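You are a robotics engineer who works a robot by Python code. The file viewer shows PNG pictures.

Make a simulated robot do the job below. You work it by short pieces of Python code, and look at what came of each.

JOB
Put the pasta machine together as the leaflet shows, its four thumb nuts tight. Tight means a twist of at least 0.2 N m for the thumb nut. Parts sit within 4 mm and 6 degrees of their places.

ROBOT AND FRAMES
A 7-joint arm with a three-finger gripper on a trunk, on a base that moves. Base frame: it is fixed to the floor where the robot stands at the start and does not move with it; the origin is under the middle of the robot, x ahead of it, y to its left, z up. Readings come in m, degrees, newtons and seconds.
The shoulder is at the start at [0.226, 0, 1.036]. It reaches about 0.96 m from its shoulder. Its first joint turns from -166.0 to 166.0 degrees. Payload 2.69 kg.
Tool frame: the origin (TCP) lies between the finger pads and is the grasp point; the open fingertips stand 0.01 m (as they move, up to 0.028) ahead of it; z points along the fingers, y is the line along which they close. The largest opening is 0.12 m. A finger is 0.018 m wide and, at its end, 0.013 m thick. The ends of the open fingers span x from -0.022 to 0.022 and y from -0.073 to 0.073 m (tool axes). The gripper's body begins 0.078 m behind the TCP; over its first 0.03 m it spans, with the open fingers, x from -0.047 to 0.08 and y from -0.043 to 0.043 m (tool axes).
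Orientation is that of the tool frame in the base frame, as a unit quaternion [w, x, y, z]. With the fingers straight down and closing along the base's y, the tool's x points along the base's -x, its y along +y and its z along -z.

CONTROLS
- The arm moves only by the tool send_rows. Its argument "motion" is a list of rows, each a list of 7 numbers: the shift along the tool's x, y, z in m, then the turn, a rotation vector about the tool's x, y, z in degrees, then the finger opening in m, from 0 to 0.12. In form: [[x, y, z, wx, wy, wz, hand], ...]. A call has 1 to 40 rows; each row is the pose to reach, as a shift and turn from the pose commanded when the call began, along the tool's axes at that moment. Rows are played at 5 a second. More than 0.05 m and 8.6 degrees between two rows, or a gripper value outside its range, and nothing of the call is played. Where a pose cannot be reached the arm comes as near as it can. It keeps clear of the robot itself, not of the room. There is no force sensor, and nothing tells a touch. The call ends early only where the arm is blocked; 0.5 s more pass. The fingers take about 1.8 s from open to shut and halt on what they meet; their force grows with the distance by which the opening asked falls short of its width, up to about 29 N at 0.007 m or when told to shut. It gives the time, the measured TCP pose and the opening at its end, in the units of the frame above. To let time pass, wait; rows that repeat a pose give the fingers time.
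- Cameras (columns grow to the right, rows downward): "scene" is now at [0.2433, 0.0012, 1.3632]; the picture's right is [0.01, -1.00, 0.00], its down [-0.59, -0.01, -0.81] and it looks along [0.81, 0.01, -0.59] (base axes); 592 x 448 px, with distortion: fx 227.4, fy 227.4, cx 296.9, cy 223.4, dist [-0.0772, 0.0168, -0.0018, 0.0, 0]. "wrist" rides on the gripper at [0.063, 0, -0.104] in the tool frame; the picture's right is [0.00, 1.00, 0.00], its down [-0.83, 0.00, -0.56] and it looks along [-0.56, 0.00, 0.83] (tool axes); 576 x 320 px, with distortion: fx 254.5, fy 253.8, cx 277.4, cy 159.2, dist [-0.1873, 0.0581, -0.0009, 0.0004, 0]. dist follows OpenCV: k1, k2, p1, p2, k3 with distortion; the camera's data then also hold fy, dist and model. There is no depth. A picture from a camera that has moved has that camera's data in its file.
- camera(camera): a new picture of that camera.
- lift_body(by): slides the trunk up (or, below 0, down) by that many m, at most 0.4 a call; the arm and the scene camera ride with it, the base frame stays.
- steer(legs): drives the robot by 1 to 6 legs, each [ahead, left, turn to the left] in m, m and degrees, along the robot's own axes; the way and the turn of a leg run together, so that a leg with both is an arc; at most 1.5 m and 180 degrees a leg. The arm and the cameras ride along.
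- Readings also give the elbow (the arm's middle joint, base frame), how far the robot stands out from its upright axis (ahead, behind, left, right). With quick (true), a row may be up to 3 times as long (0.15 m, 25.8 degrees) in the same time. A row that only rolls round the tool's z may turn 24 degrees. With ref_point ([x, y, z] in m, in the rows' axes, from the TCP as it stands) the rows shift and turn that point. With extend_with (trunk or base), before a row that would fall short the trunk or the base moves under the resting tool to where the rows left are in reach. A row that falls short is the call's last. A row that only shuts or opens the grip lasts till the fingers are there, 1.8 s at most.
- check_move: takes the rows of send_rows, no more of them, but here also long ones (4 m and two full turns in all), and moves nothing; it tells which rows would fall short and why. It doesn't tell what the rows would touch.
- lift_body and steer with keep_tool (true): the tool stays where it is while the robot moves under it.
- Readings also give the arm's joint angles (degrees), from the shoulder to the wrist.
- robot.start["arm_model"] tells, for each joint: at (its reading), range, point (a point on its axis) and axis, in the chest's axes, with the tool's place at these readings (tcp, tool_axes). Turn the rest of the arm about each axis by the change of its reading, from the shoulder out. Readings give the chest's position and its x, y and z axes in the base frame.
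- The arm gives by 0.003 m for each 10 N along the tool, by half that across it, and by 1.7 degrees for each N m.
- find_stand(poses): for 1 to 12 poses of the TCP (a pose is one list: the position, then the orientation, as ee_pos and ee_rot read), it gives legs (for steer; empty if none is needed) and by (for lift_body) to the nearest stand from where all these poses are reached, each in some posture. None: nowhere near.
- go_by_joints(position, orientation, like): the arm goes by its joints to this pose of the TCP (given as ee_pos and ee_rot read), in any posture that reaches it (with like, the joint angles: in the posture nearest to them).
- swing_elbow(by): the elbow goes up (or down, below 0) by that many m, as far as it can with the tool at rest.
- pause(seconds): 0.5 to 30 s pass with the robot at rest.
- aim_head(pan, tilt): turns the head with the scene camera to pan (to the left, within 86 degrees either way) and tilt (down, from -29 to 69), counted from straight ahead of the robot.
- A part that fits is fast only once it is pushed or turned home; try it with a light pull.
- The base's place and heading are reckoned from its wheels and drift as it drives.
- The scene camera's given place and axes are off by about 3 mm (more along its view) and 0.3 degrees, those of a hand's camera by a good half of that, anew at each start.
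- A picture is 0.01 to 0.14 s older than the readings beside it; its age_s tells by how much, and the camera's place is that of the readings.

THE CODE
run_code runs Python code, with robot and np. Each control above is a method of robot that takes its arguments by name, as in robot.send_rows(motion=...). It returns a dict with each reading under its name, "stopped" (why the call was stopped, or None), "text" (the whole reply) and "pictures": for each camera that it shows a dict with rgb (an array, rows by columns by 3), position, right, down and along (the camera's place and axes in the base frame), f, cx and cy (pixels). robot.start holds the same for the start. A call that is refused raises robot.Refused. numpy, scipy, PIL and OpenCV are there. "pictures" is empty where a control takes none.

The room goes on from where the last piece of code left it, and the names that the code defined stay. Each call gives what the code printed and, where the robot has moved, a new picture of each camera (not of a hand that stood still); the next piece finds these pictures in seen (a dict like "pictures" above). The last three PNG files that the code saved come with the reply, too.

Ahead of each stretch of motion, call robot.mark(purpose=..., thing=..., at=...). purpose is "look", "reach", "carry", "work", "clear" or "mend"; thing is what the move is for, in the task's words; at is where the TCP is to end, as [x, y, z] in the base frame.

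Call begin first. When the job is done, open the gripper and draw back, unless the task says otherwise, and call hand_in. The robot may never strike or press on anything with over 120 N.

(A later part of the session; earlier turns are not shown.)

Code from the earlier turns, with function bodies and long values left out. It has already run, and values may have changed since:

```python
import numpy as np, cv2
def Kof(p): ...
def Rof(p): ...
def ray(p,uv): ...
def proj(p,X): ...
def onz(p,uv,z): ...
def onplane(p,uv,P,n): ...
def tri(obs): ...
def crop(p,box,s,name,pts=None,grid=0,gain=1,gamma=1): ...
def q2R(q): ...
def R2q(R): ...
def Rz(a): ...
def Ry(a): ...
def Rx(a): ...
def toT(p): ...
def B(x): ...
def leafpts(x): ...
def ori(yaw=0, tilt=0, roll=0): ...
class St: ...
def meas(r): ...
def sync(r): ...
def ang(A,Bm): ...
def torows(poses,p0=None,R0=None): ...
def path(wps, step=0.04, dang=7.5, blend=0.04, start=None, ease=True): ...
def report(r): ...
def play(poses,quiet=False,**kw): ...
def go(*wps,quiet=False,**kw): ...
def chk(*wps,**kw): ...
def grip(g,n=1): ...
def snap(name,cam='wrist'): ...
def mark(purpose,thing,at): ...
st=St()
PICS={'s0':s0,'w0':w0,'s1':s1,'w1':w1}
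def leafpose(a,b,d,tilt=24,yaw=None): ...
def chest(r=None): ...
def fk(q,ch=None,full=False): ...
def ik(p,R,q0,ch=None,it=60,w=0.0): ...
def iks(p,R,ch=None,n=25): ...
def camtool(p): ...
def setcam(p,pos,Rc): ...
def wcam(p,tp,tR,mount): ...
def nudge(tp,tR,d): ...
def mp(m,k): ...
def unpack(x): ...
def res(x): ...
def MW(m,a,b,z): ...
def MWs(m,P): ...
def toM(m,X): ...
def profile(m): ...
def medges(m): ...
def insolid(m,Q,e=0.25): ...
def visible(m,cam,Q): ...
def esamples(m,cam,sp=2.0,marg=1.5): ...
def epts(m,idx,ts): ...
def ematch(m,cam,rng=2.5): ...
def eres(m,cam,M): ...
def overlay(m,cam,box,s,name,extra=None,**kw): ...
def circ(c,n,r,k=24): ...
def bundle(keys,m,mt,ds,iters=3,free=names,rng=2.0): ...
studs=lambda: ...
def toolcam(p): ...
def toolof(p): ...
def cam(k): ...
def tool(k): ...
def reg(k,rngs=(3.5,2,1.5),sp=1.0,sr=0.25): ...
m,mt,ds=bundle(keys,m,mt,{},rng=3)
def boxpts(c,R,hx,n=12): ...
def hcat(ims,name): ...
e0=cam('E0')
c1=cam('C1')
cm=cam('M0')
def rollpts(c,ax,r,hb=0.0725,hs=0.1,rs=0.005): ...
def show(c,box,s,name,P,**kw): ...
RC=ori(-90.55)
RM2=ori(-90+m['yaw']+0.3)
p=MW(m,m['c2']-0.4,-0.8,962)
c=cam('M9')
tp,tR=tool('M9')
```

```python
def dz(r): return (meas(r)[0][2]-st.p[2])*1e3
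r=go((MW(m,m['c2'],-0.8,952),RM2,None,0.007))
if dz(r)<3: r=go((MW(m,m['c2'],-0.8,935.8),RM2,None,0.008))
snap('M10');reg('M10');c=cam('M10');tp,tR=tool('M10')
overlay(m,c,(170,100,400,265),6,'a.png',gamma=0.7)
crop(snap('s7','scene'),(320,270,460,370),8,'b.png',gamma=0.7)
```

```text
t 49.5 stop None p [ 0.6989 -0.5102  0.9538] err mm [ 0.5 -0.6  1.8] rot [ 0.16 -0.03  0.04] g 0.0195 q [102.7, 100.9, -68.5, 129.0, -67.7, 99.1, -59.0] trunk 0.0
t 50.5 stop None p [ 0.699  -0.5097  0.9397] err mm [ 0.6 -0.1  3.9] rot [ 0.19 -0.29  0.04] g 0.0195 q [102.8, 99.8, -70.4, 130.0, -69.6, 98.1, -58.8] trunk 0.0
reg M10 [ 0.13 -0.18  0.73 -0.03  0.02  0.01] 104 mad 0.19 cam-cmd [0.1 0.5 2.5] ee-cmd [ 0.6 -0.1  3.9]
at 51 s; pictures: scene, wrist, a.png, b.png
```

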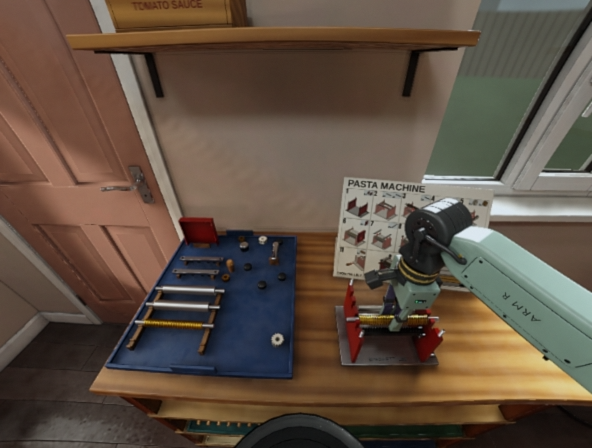

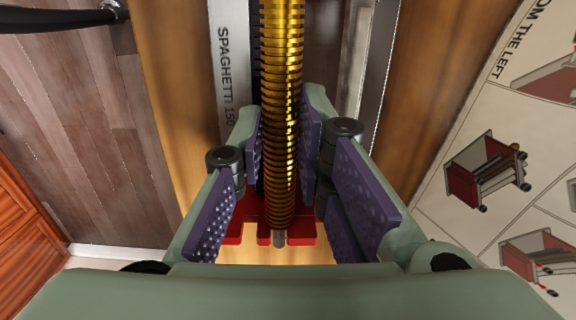

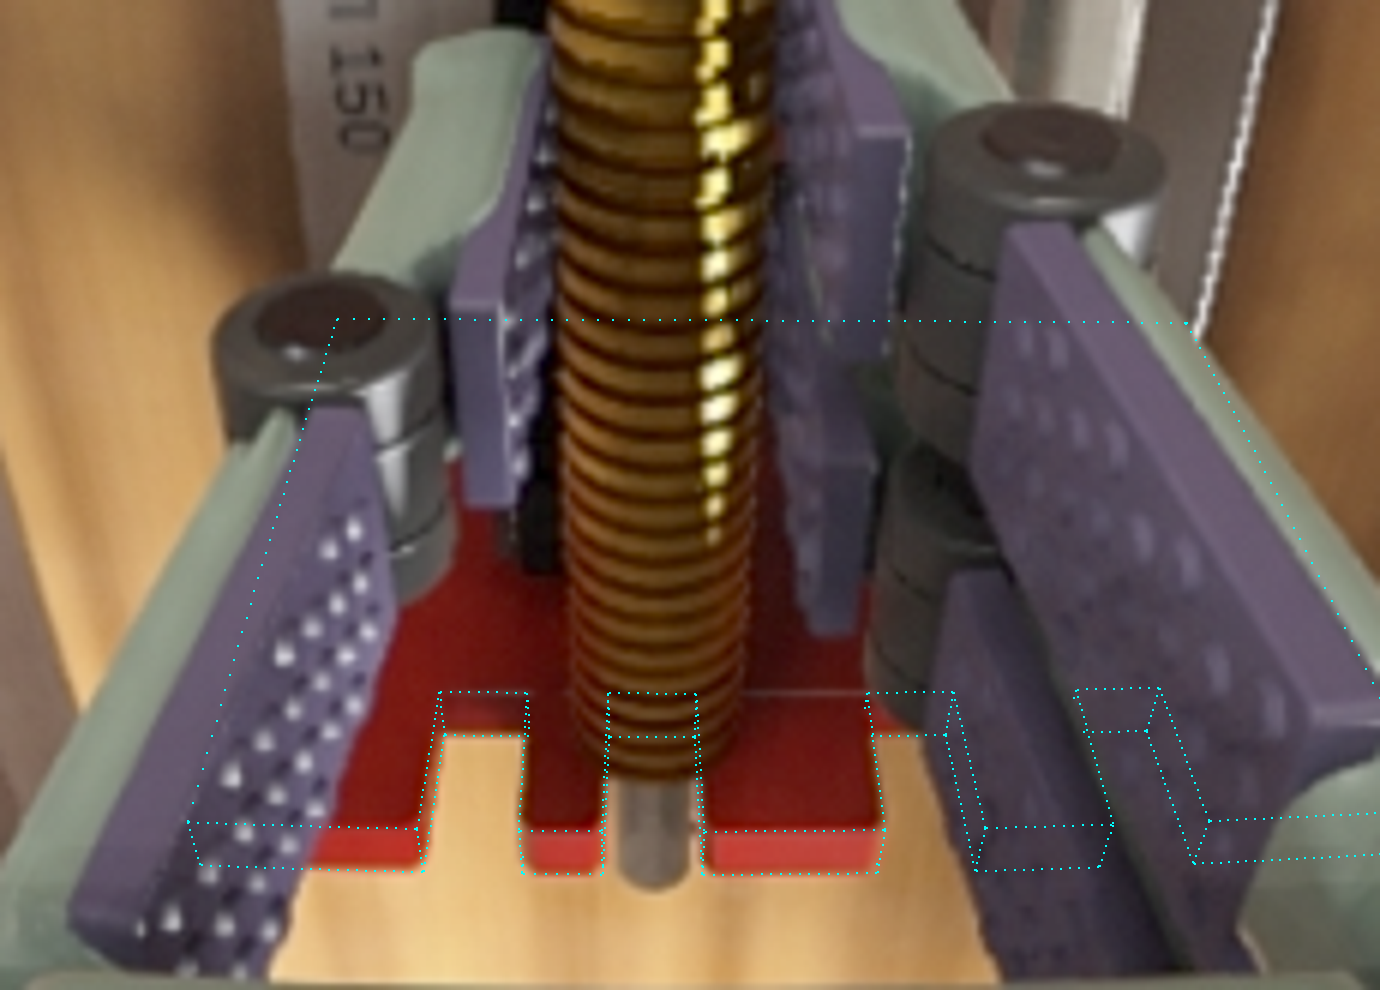

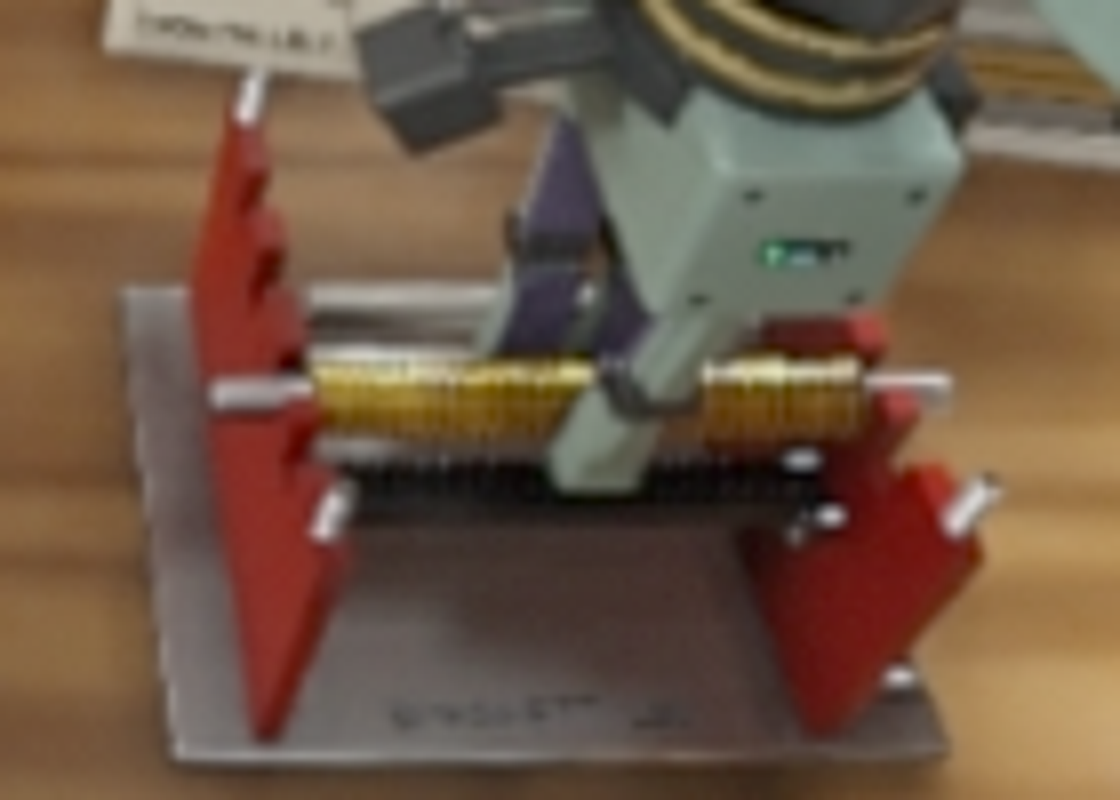

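```python
def rollR(th,dy=0.3): return Rz(m['yaw']+dy)@Ry(-th)@ori(-90)
for a,th in [(m['c1'],40),(m['c1'],33),(m['c3'],-20),(m['c4'],-35),(m['c4'],-28)]:
    R=rollR(th);P=MW(m,a,0,919)-R@[0,0,0.024]
    print(th,P);chk((P+[0,0,0.04],R,None),(P,R,None));q,e,pts=ik(P,R,st.r['joint angles'],w=0.1);print(q.round(),round(e,4),pts[3],pts[5])
```

```text
40 [ 0.6625 -0.5083  0.9374]
8 would fall short: row 6, 7, 8 (row 6: joint 4 at its end (1 is at the shoulder); short by 0.005 m and 7.0 degrees; the last pose is in reach with the trunk moved by -0.1 m; with extend_with the robot looks for a place from which the rows are in reach)
[134.  72. -64. 147. -87.  80. -72.] 0.0928 [ 0.2015 -0.582   0.9392] [ 0.5113 -0.554   1.124 ]
33 [ 0.6648 -0.5083  0.9391]
7 would fall short: row 6, 7 (row 6: joint 4 at its end (1 is at the shoulder); short by 0.017 m and 3.0 degrees; the last pose is in reach with the trunk moved by -0.05 m; with extend_with the robot looks for a place from which the rows are in reach)
[130.  81. -63. 147. -83.  81. -67.] 0.053 [ 0.218  -0.6083  0.9954] [ 0.5395 -0.5333  1.1435]
-20 [ 0.7381 -0.5095  0.9416]
5 every row is in reach
[ 86. 111. -85. 112. -59. 105. -62.] 0.0 [ 0.4821 -0.6433  1.1697] [ 0.8185 -0.5104  1.1628]
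-35 [ 0.7697 -0.51    0.9387]
7 every row is in reach
[ 71. 115. -99.  97. -52. 112. -67.] 0.0 [ 0.561  -0.6115  1.1849] [ 0.9046 -0.5116  1.1315]
-28 [ 0.7672 -0.51    0.9402]
6 every row is in reach
[ 76. 113. -93. 102. -56. 108. -65.] 0.0 [ 0.5355 -0.625   1.1786] [ 0.8776 -0.5113  1.1481]
at 51 s; pictures: scene, wrist
```

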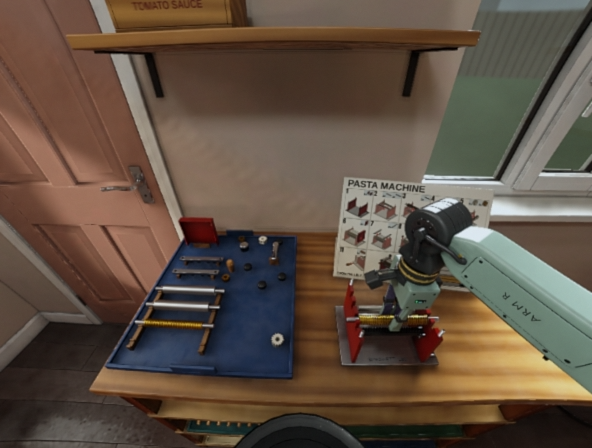

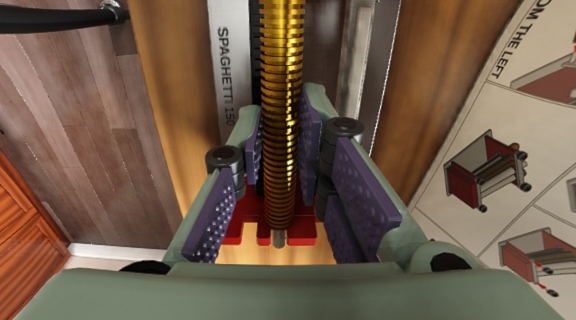

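```python
for th in(28,25,22):
    R=rollR(th);P=MW(m,m['c1'],0,923)-R@[0,0,0.024]
    chk((P+[0,0,0.04],R,None),(P,R,None));q,e,pts=ik(P,R,st.r['joint angles'],w=0.1);print(th,q.round(),round(e,4),pts[3],pts[5])
mark('clear','cutter roller',st.p+[0,0,0.06])
go((st.p+[0,0,0.002],None,0.034),ease=False,quiet=True)
p=np.array([0.7202,-0.0018,0.8698])
mark('reach','cutter roller',p)
go((st.p+[0,0,0.062],None,None),((0.715,-0.2,0.99),RC,None),(p+[0,0,0.07],RC,None),(p+[0,0,0.025],RC,None,0.03),blend=0.05)
snap('E2');show(cam('E2'),(180,0,420,270),4,'a.png',rollpts((0.7202,-0.0018,0.846),RC[:,0],0.0097,0.073),gamma=0.8)
```

```text
6 would fall short: row 6 (row 6: joint 4 at its end (1 is at the shoulder); short by 0.014 m and 0.0 degrees; the last pose is in reach with the trunk moved by -0.05 m; with extend_with the robot looks for a place from which the rows are in reach)
28 [126.  86. -62. 147. -79.  82. -65.] 0.0188 [ 0.2349 -0.622   1.0311] [ 0.5578 -0.5161  1.1552]
6 every row is in reach
25 [124.  89. -62. 147. -78.  83. -64.] 0.0 [ 0.2454 -0.628   1.0484] [ 0.5682 -0.5071  1.1581]
5 every row is in reach
22 [122.  92. -63. 145. -76.  84. -63.] 0.0 [ 0.2564 -0.633   1.0638] [ 0.5807 -0.5073  1.1635]
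t 55.0 stop None p [ 0.7224 -0.0032  0.8964] err mm [ 2.2 -1.4  1.6] rot [ 0.03 -0.25 -0.11] g 0.034 q [14.4, 105.9, -84.8, 116.3, -73.7, 87.5, 13.1] trunk 0.0
at 55 s; pictures: scene, wrist, a.png
```

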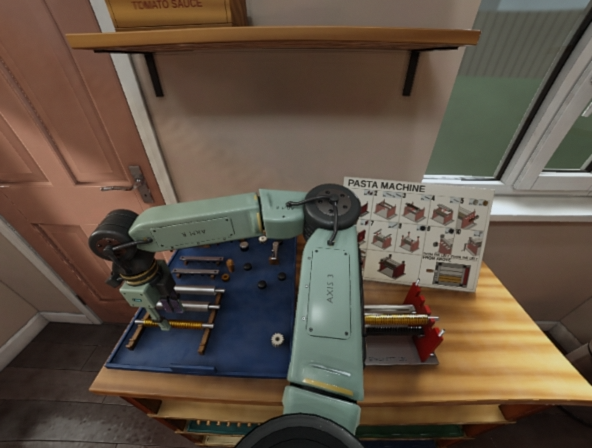

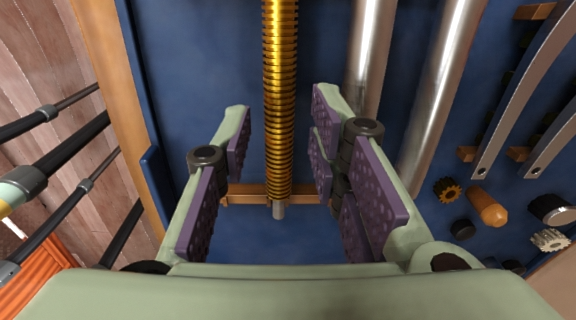

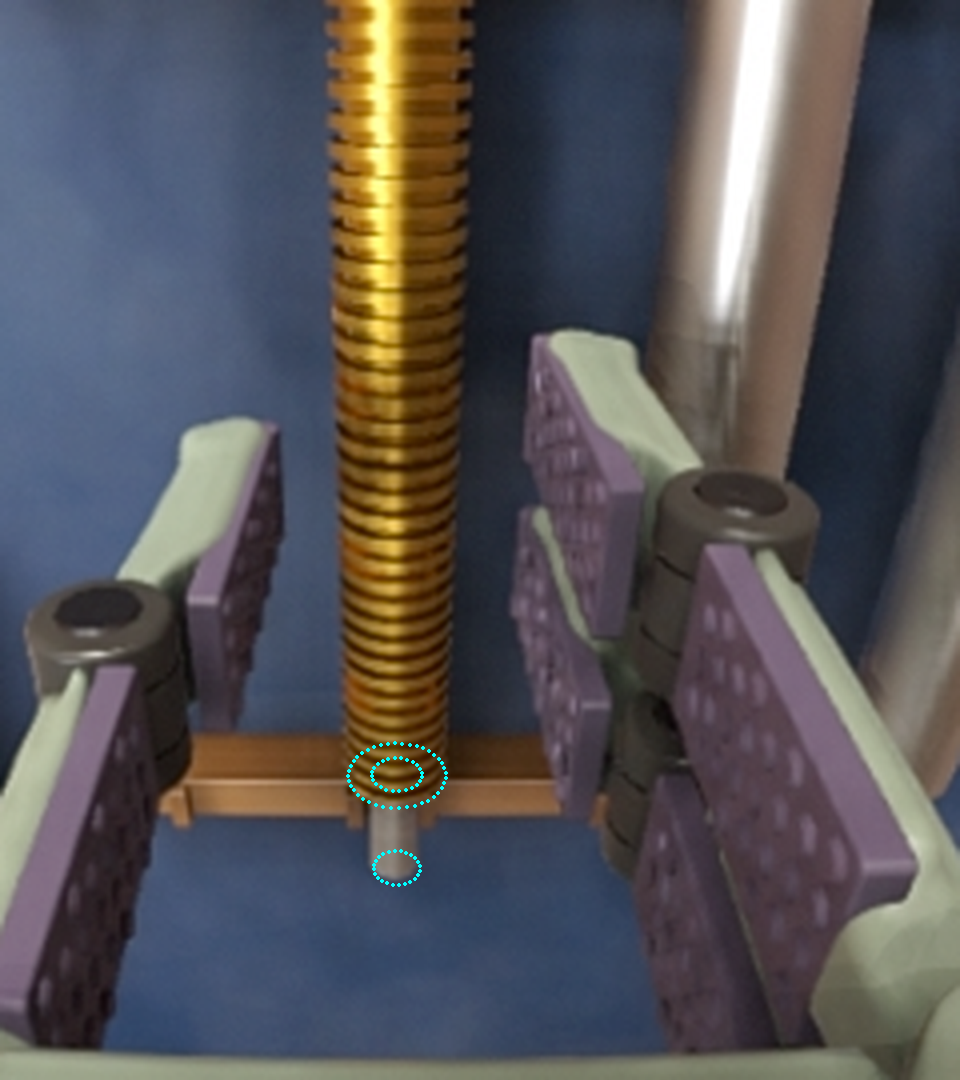

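```python
p=np.array([0.7199,-0.0011,0.8692])
go((p,RC,0.034,0.015),quiet=True)
grip(0.0);snap('E3');tp,tR=tool('E3')
im1=show(cam('E3'),(220,0,340,270),4,None,rollpts(tp+tR@[0,0,0.024],tR[:,0],0.0097,0.073),gamma=0.8)
R=rollR(24);OFF=np.array([0,0,0.024])
def rp(a,b,z,R): return MW(m,a,b,z)-R@OFF
mark('carry','cutter roller',rp(m['c1'],-0.8,923,R))
go((st.p+[0,0,0.075],None,None),((0.71,-0.2,0.995),RM2,None),((0.70,-0.42,0.995),rollR(6),None),(rp(m['c1'],-0.8,968,R),R,None),(rp(m['c1'],-0.8,943,R),R,None,0.02),blend=0.04)
snap('M11');reg('M11');c=cam('M11');tp,tR=tool('M11')
overlay(m,c,(170,100,400,265),6,'b.png',rollpts(tp+tR@OFF,tR[:,0],0.0097,0.073),gamma=0.7)
hcat([im1,show(c,(220,0,340,270),4,None,rollpts(tp+tR@OFF,tR[:,0],0.0097,0.073),gamma=0.8)],'a.png')
```

```text
t 57.0 stop None p [ 0.7214 -0.0017  0.872 ] err mm [ 1.5 -0.6  2.8] rot [ 0.22 -0.13  0.05] g 0.0197 q [13.9, 104.3, -87.7, 117.2, -76.4, 85.4, 13.8] trunk 0.0
t 60.8 stop None p [ 0.6683 -0.5101  0.966 ] err mm [ 0.2 -0.9  1.1] rot [0.17 0.14 0.08] g 0.0197 q [117.3, 82.7, -55.2, 144.4, -76.7, 94.8, -61.8] trunk 0.0
reg M11 [-1.64  0.9  -1.24  0.16  0.11 -0.07] 34 mad 0.24 cam-cmd [-1.2  0.5 -1.6] ee-cmd [ 0.2 -0.9  1.1]
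at 61 s; pictures: scene, wrist, b.png, a.png
```

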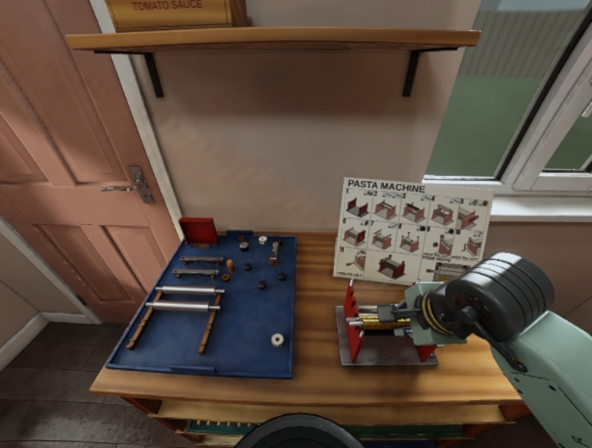

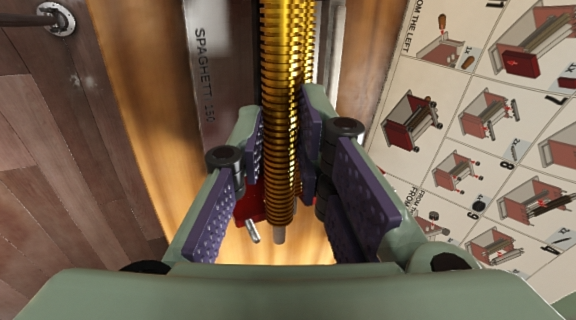

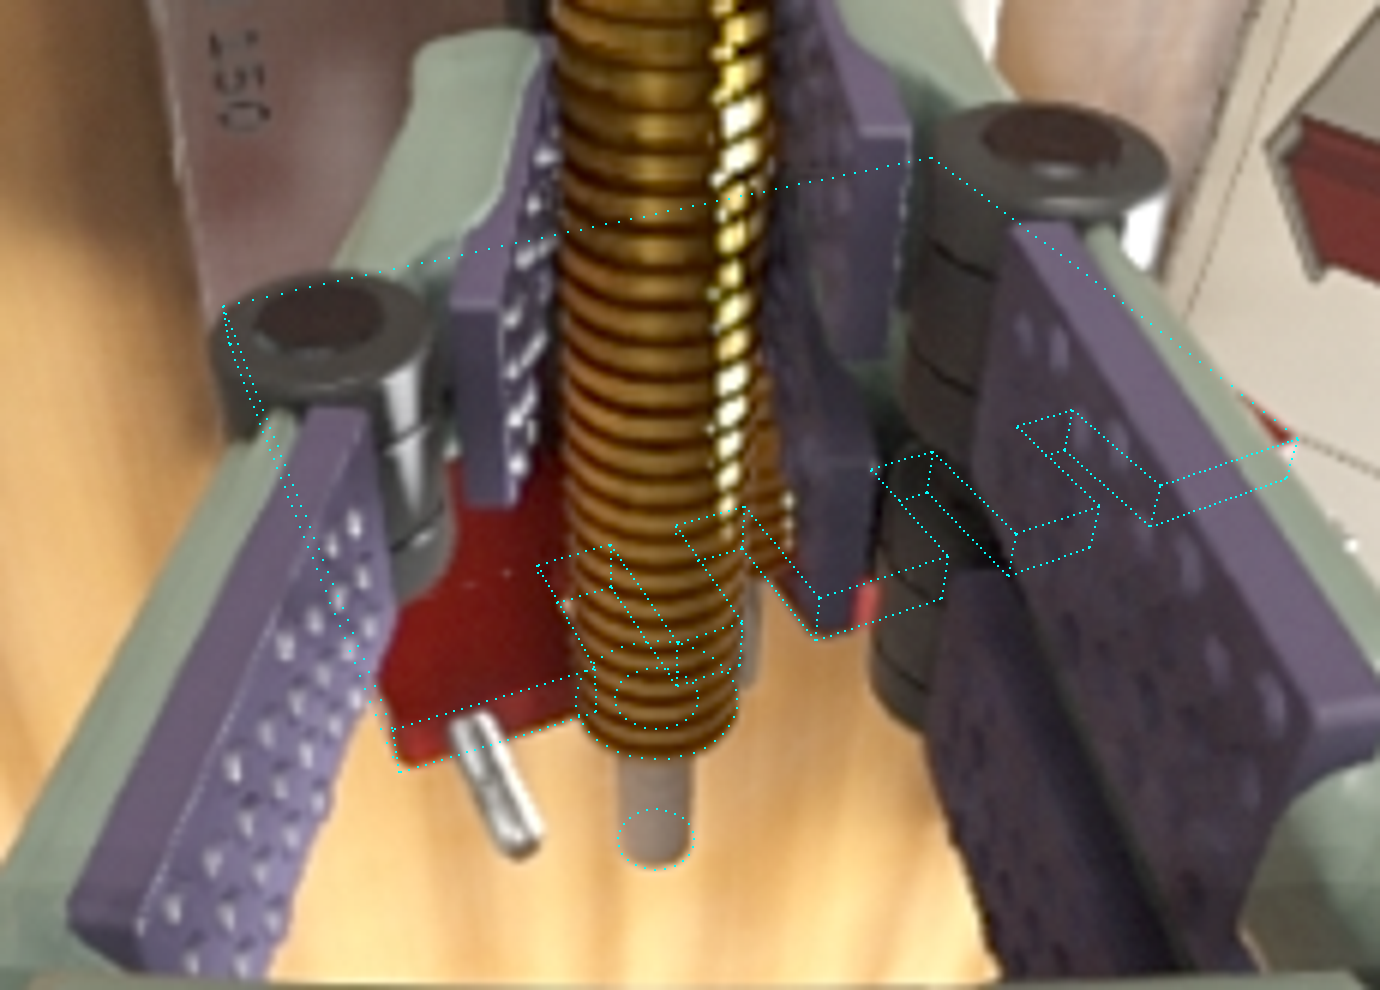

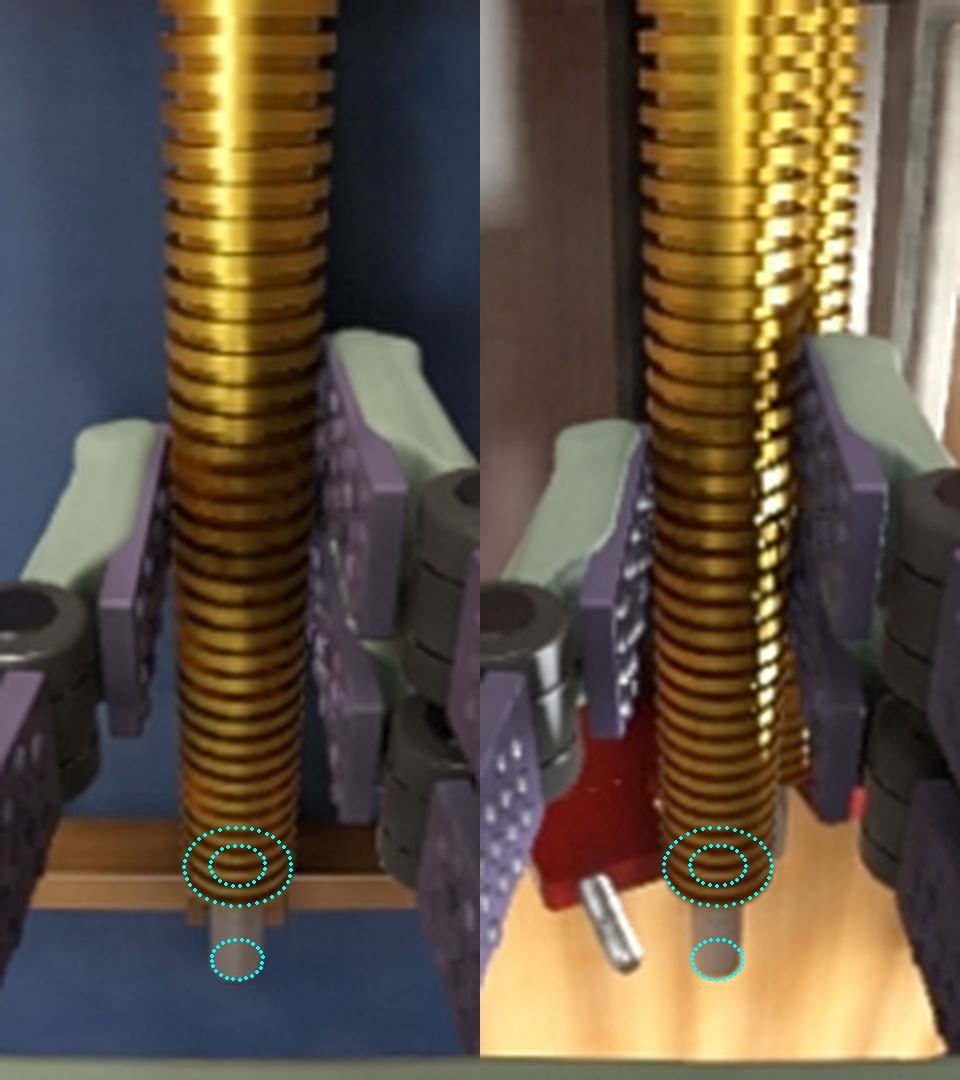

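```python
r=go((rp(m['c1']+1.0,-1.0,933,R),R,None,0.006))
if dz(r)<3: r=go((rp(m['c1']+1.0,-1.0,924.5,R),R,None,0.006))
snap('M12');reg('M12');c=cam('M12');tp,tR=tool('M12')
overlay(m,c,(170,60,400,265),5,'a.png',gamma=0.7)
crop(snap('s7','scene'),(320,270,460,370),8,'b.png',gamma=0.7)
```

```text
t 61.8 stop None p [ 0.6693 -0.5109  0.9545] err mm [ 0.2 -1.5 -0.4] rot [0.17 0.14 0.08] g 0.0197 q [117.5, 81.7, -56.9, 145.0, -78.4, 94.4, -62.0] trunk 0.0
t 62.7 stop None p [ 0.6692 -0.5108  0.9477] err mm [ 0.1 -1.4  1.3] rot [ 0.3  -0.04  0.11] g 0.0197 q [118.1, 80.8, -58.2, 145.7, -79.8, 94.1, -62.3] trunk 0.0
reg M12 [-1.1   0.06 -0.62  0.08  0.04 -0.06] 51 mad 0.15 cam-cmd [-0.8 -0.5  1. ] ee-cmd [ 0.1 -1.4  1.3]
at 63 s; pictures: scene, wrist, a.png, b.png
```

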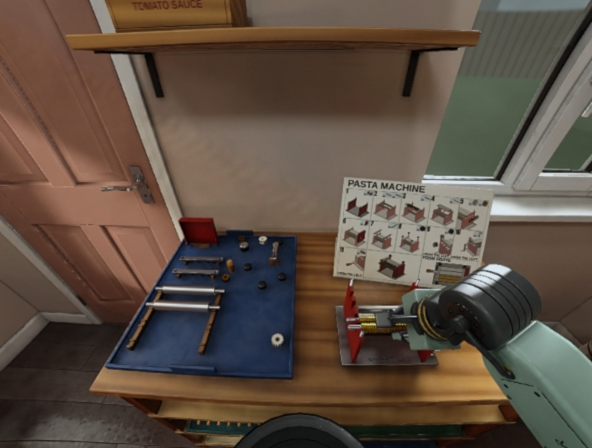

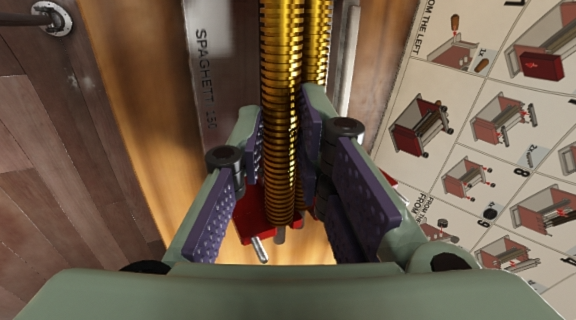

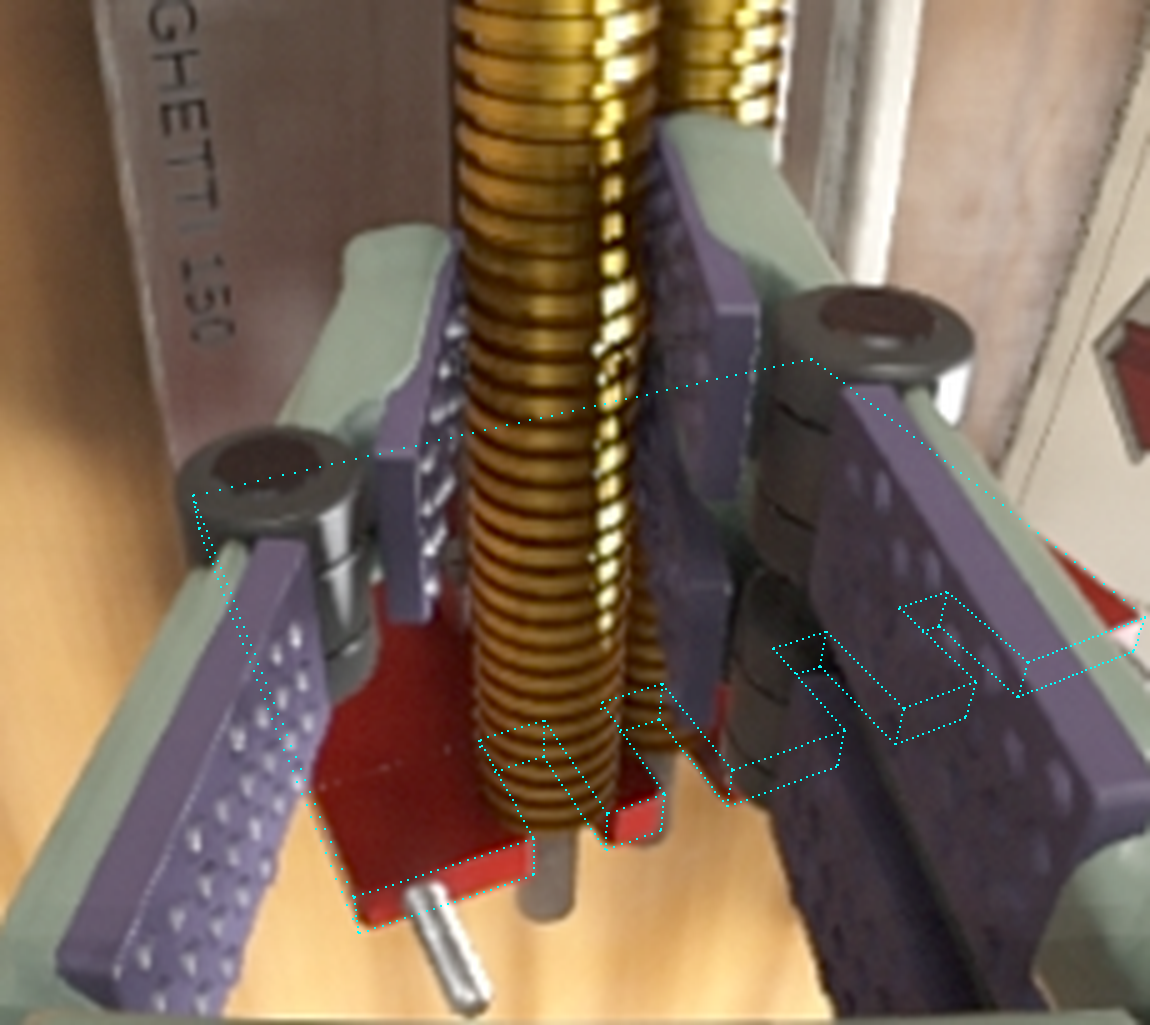

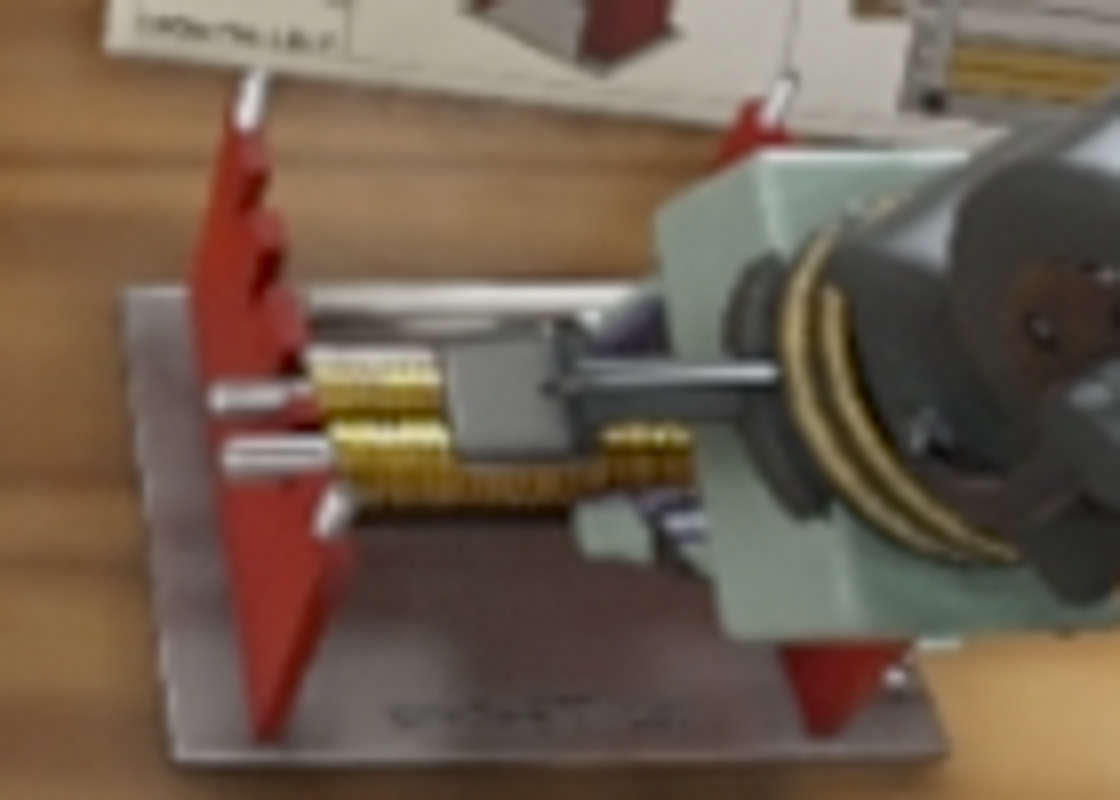

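```python
mark('clear','cutter roller',st.p+[0,0,0.06])
go((st.p,None,0.031),ease=False,quiet=True)
snap('M13');crop(PICS['M13'],(170,60,400,265),5,'b.png',gamma=0.7)
p=np.array([0.7717,-0.0016,0.8692])
mark('reach','smooth roller',p)
go((st.p+[-0.005,0,0.045],None,None),((0.72,-0.38,1.0),RM2,0.038),((0.765,-0.15,0.99),RC,None),(p+[0,0,0.07],RC,None),(p+[0,0,0.03],RC,None,0.03),blend=0.05)
snap('E4');show(cam('E4'),(180,0,420,270),4,'a.png',rollpts((0.7717,-0.0016,0.8452),RC[:,0],0.0127,0.073),gamma=0.8)
```

```text
t 67.5 stop None p [ 0.7734 -0.0011  0.9001] err mm [1.7 0.5 0.9] rot [-0.25 -0.03  0.05] g 0.0376 q [14.5, 105.3, -86.1, 108.4, -74.2, 89.0, 4.8] trunk 0.0
at 68 s; pictures: scene, wrist, b.png, a.png
```

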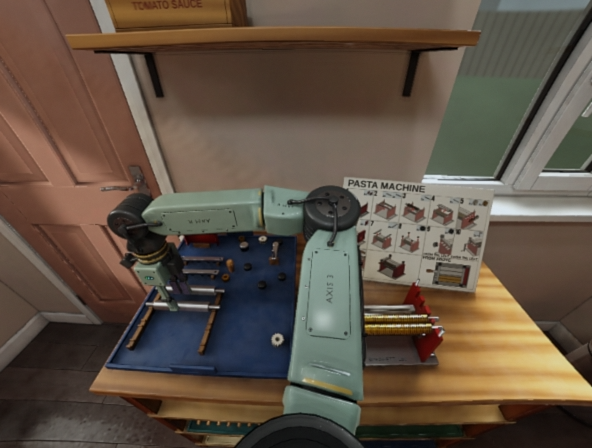

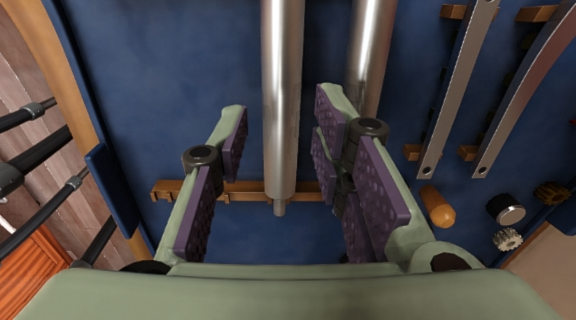

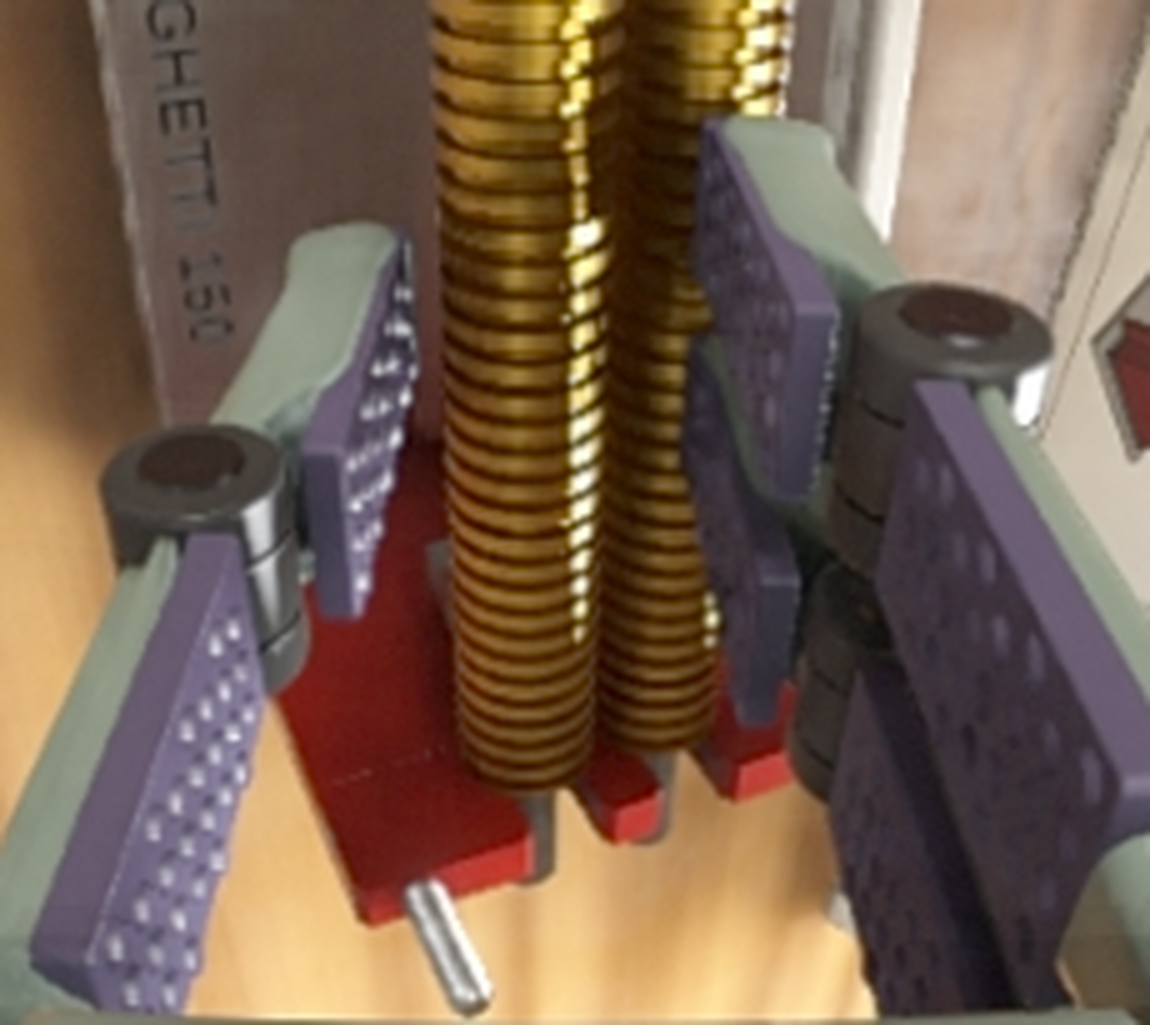

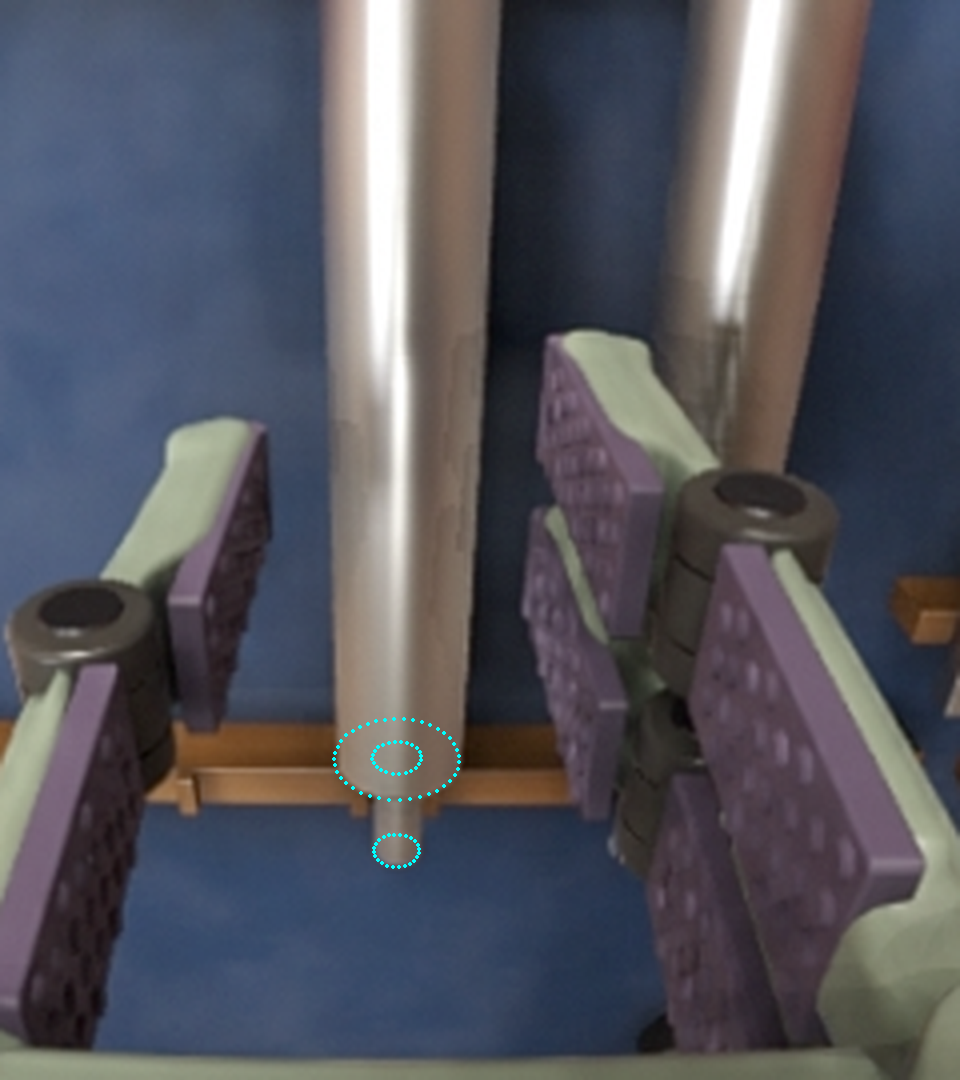

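```python
p=np.array([0.7722,-0.0016,0.8690])
go((p,RC,0.038,0.015),quiet=True)
grip(0.0);snap('E5');tp,tR=tool('E5')
im1=show(cam('E5'),(220,0,340,270),4,None,rollpts(tp+tR@OFF,tR[:,0],0.0127,0.073),gamma=0.8)
R=rollR(-28)
mark('carry','smooth roller',rp(m['c3'],-0.8,918,R))
go((st.p+[0,0,0.075],None,None),((0.76,-0.2,0.995),rollR(-5),None),((0.745,-0.42,0.998),rollR(-22),None),(rp(m['c3'],-0.8,972,R),R,None),(rp(m['c3'],-0.8,947,R),R,None,0.02),blend=0.04)
snap('M14');reg('M14');c=cam('M14');tp,tR=tool('M14')
overlay(m,c,(140,100,400,265),5.5,'b.png',rollpts(tp+tR@OFF,tR[:,0],0.0127,0.073),gamma=0.7)
hcat([im1,show(c,(220,0,340,270),4,None,rollpts(tp+tR@OFF,tR[:,0],0.0127,0.073),gamma=0.8)],'a.png')
```

```text
t 69.7 stop None p [ 0.7727 -0.0023  0.8707] err mm [ 0.5 -0.7  1.7] rot [-0.16  0.03  0.05] g 0.0243 q [14.4, 103.3, -89.1, 109.6, -77.1, 86.5, 5.5] trunk 0.0
t 73.7 stop None p [ 0.7422 -0.5113  0.9701] err mm [ 1.  -1.   1.9] rot [ 0.23 -0.08  0.09] g 0.0243 q [80.6, 110.8, -84.8, 104.8, -55.4, 114.4, -61.5] trunk 0.0
reg M14 [ 0.19  0.35 -0.44  0.06  0.02  0.05] 51 mad 0.20 cam-cmd [-0.7 -0.4  0.5] ee-cmd [ 1.  -1.   1.9]
at 74 s; pictures: scene, wrist, b.png, a.png
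```

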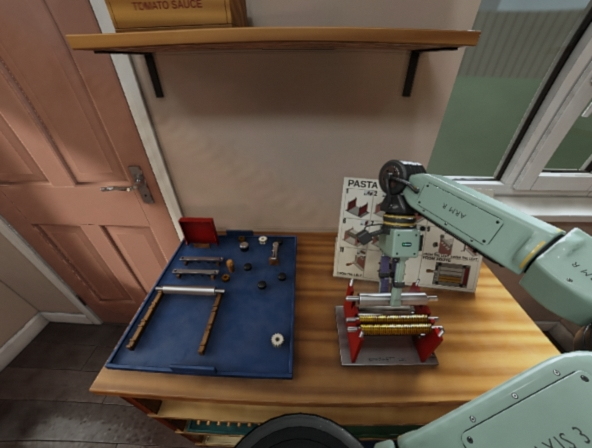

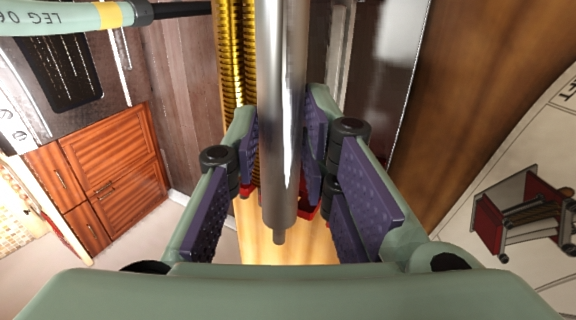

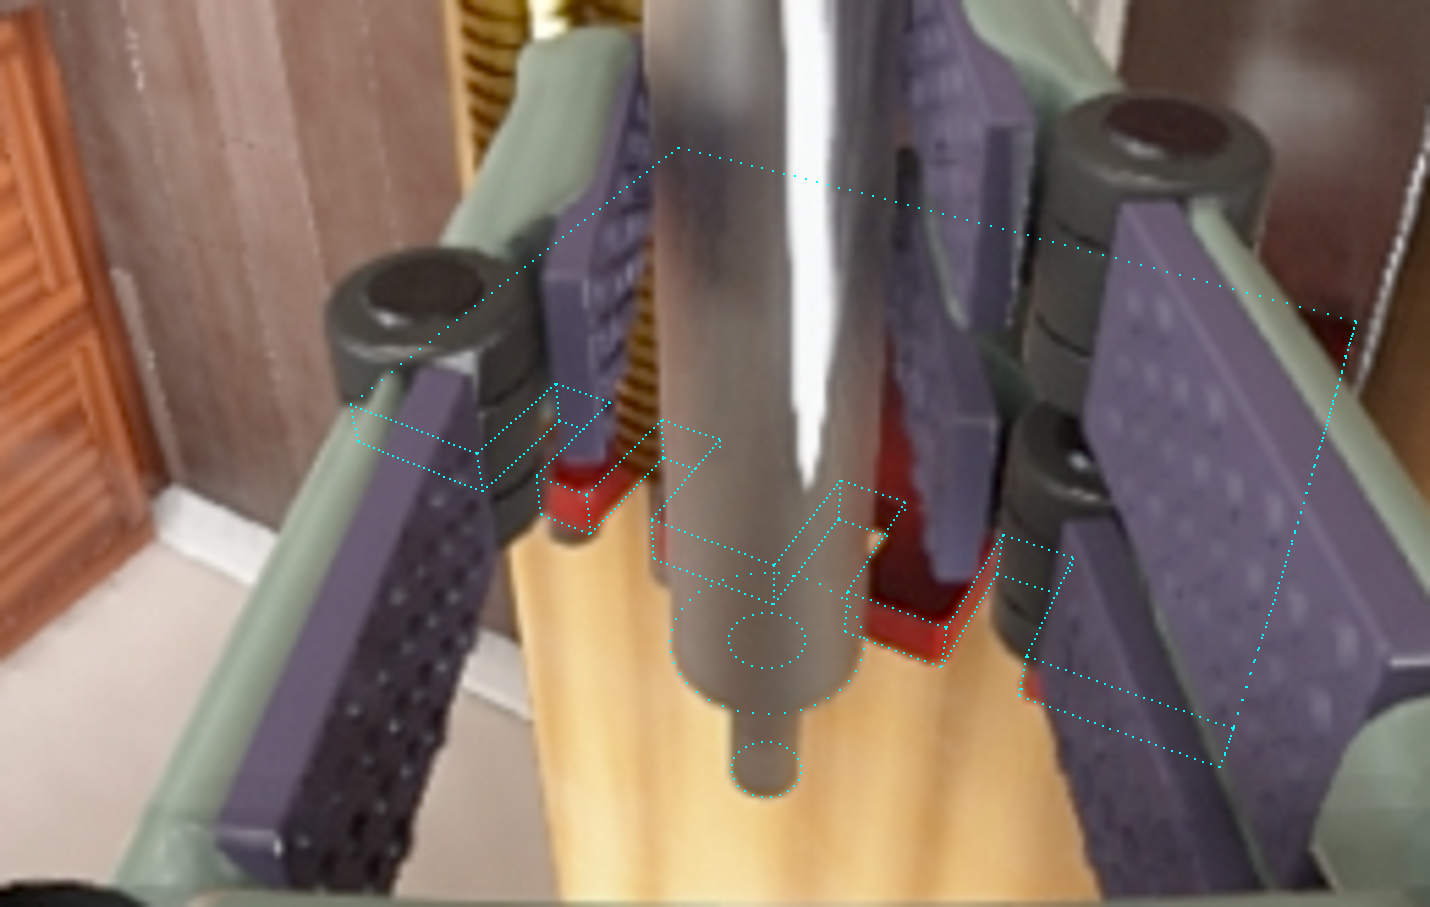

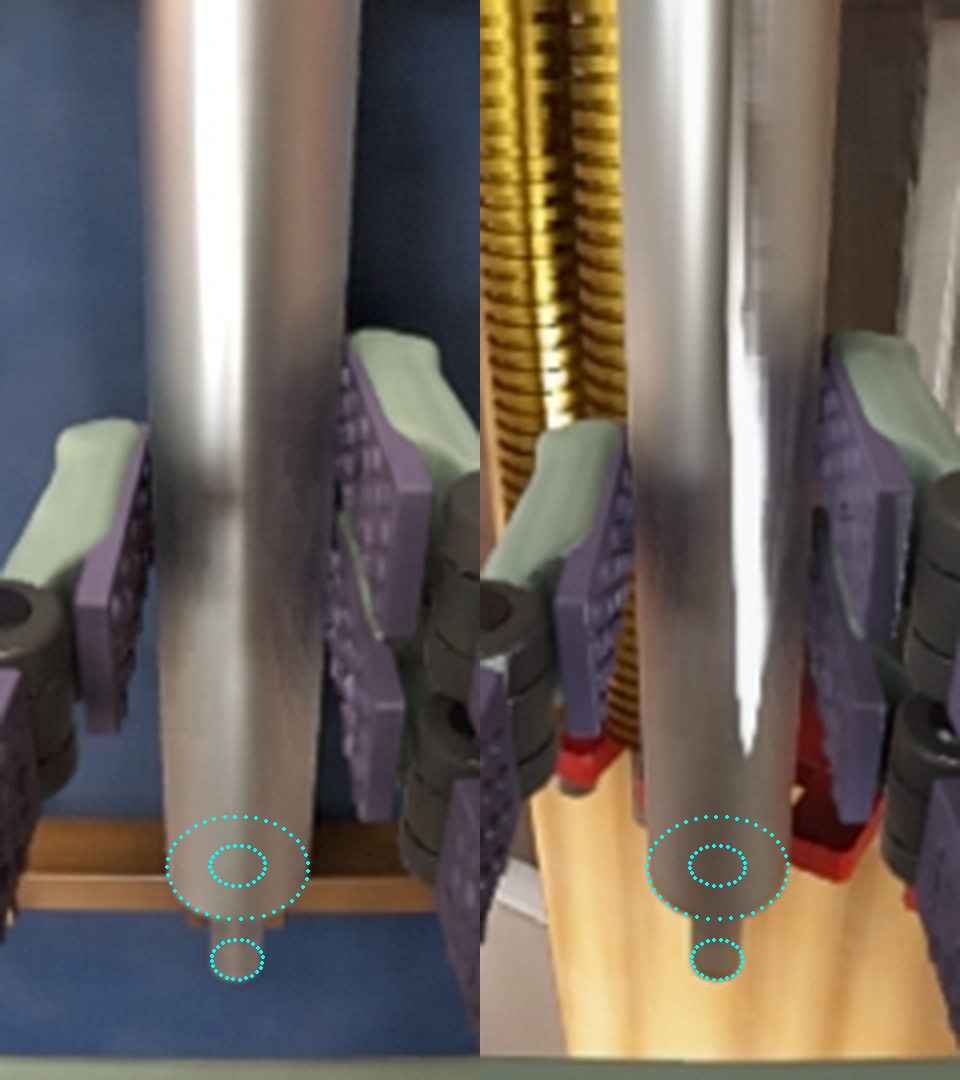

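```python
r=go((rp(m['c3']-0.4,-0.8,932,R),R,None,0.007))
if dz(r)<3: r=go((rp(m['c3']-0.4,-0.8,917.5,R),R,None,0.007))
snap('M15');reg('M15');c=cam('M15');tp,tR=tool('M15')
overlay(m,c,(140,60,400,265),5,'a.png',gamma=0.7)
crop(snap('s7','scene'),(320,270,460,370),8,'b.png',gamma=0.7)
```

```text
t 74.8 stop None p [ 0.7406 -0.5108  0.9543] err mm [-0.2 -0.4  1.1] rot [ 0.23 -0.08  0.09] g 0.0243 q [80.6, 109.6, -86.0, 105.8, -56.8, 113.3, -61.2] trunk 0.0
t 75.9 stop None p [ 0.7412 -0.5108  0.9399] err mm [ 0.5 -0.5  1.2] rot [0.19 0.19 0.03] g 0.0243 q [80.4, 108.4, -87.3, 106.3, -58.1, 112.4, -60.9] trunk 0.0
reg M15 [ 0.23  0.23 -0.55  0.05  0.1   0.12] 108 mad 0.16 cam-cmd [0.3 0.5 1.3] ee-cmd [ 0.5 -0.5  1.2]
at 76 s; pictures: scene, wrist, a.png, b.png
```

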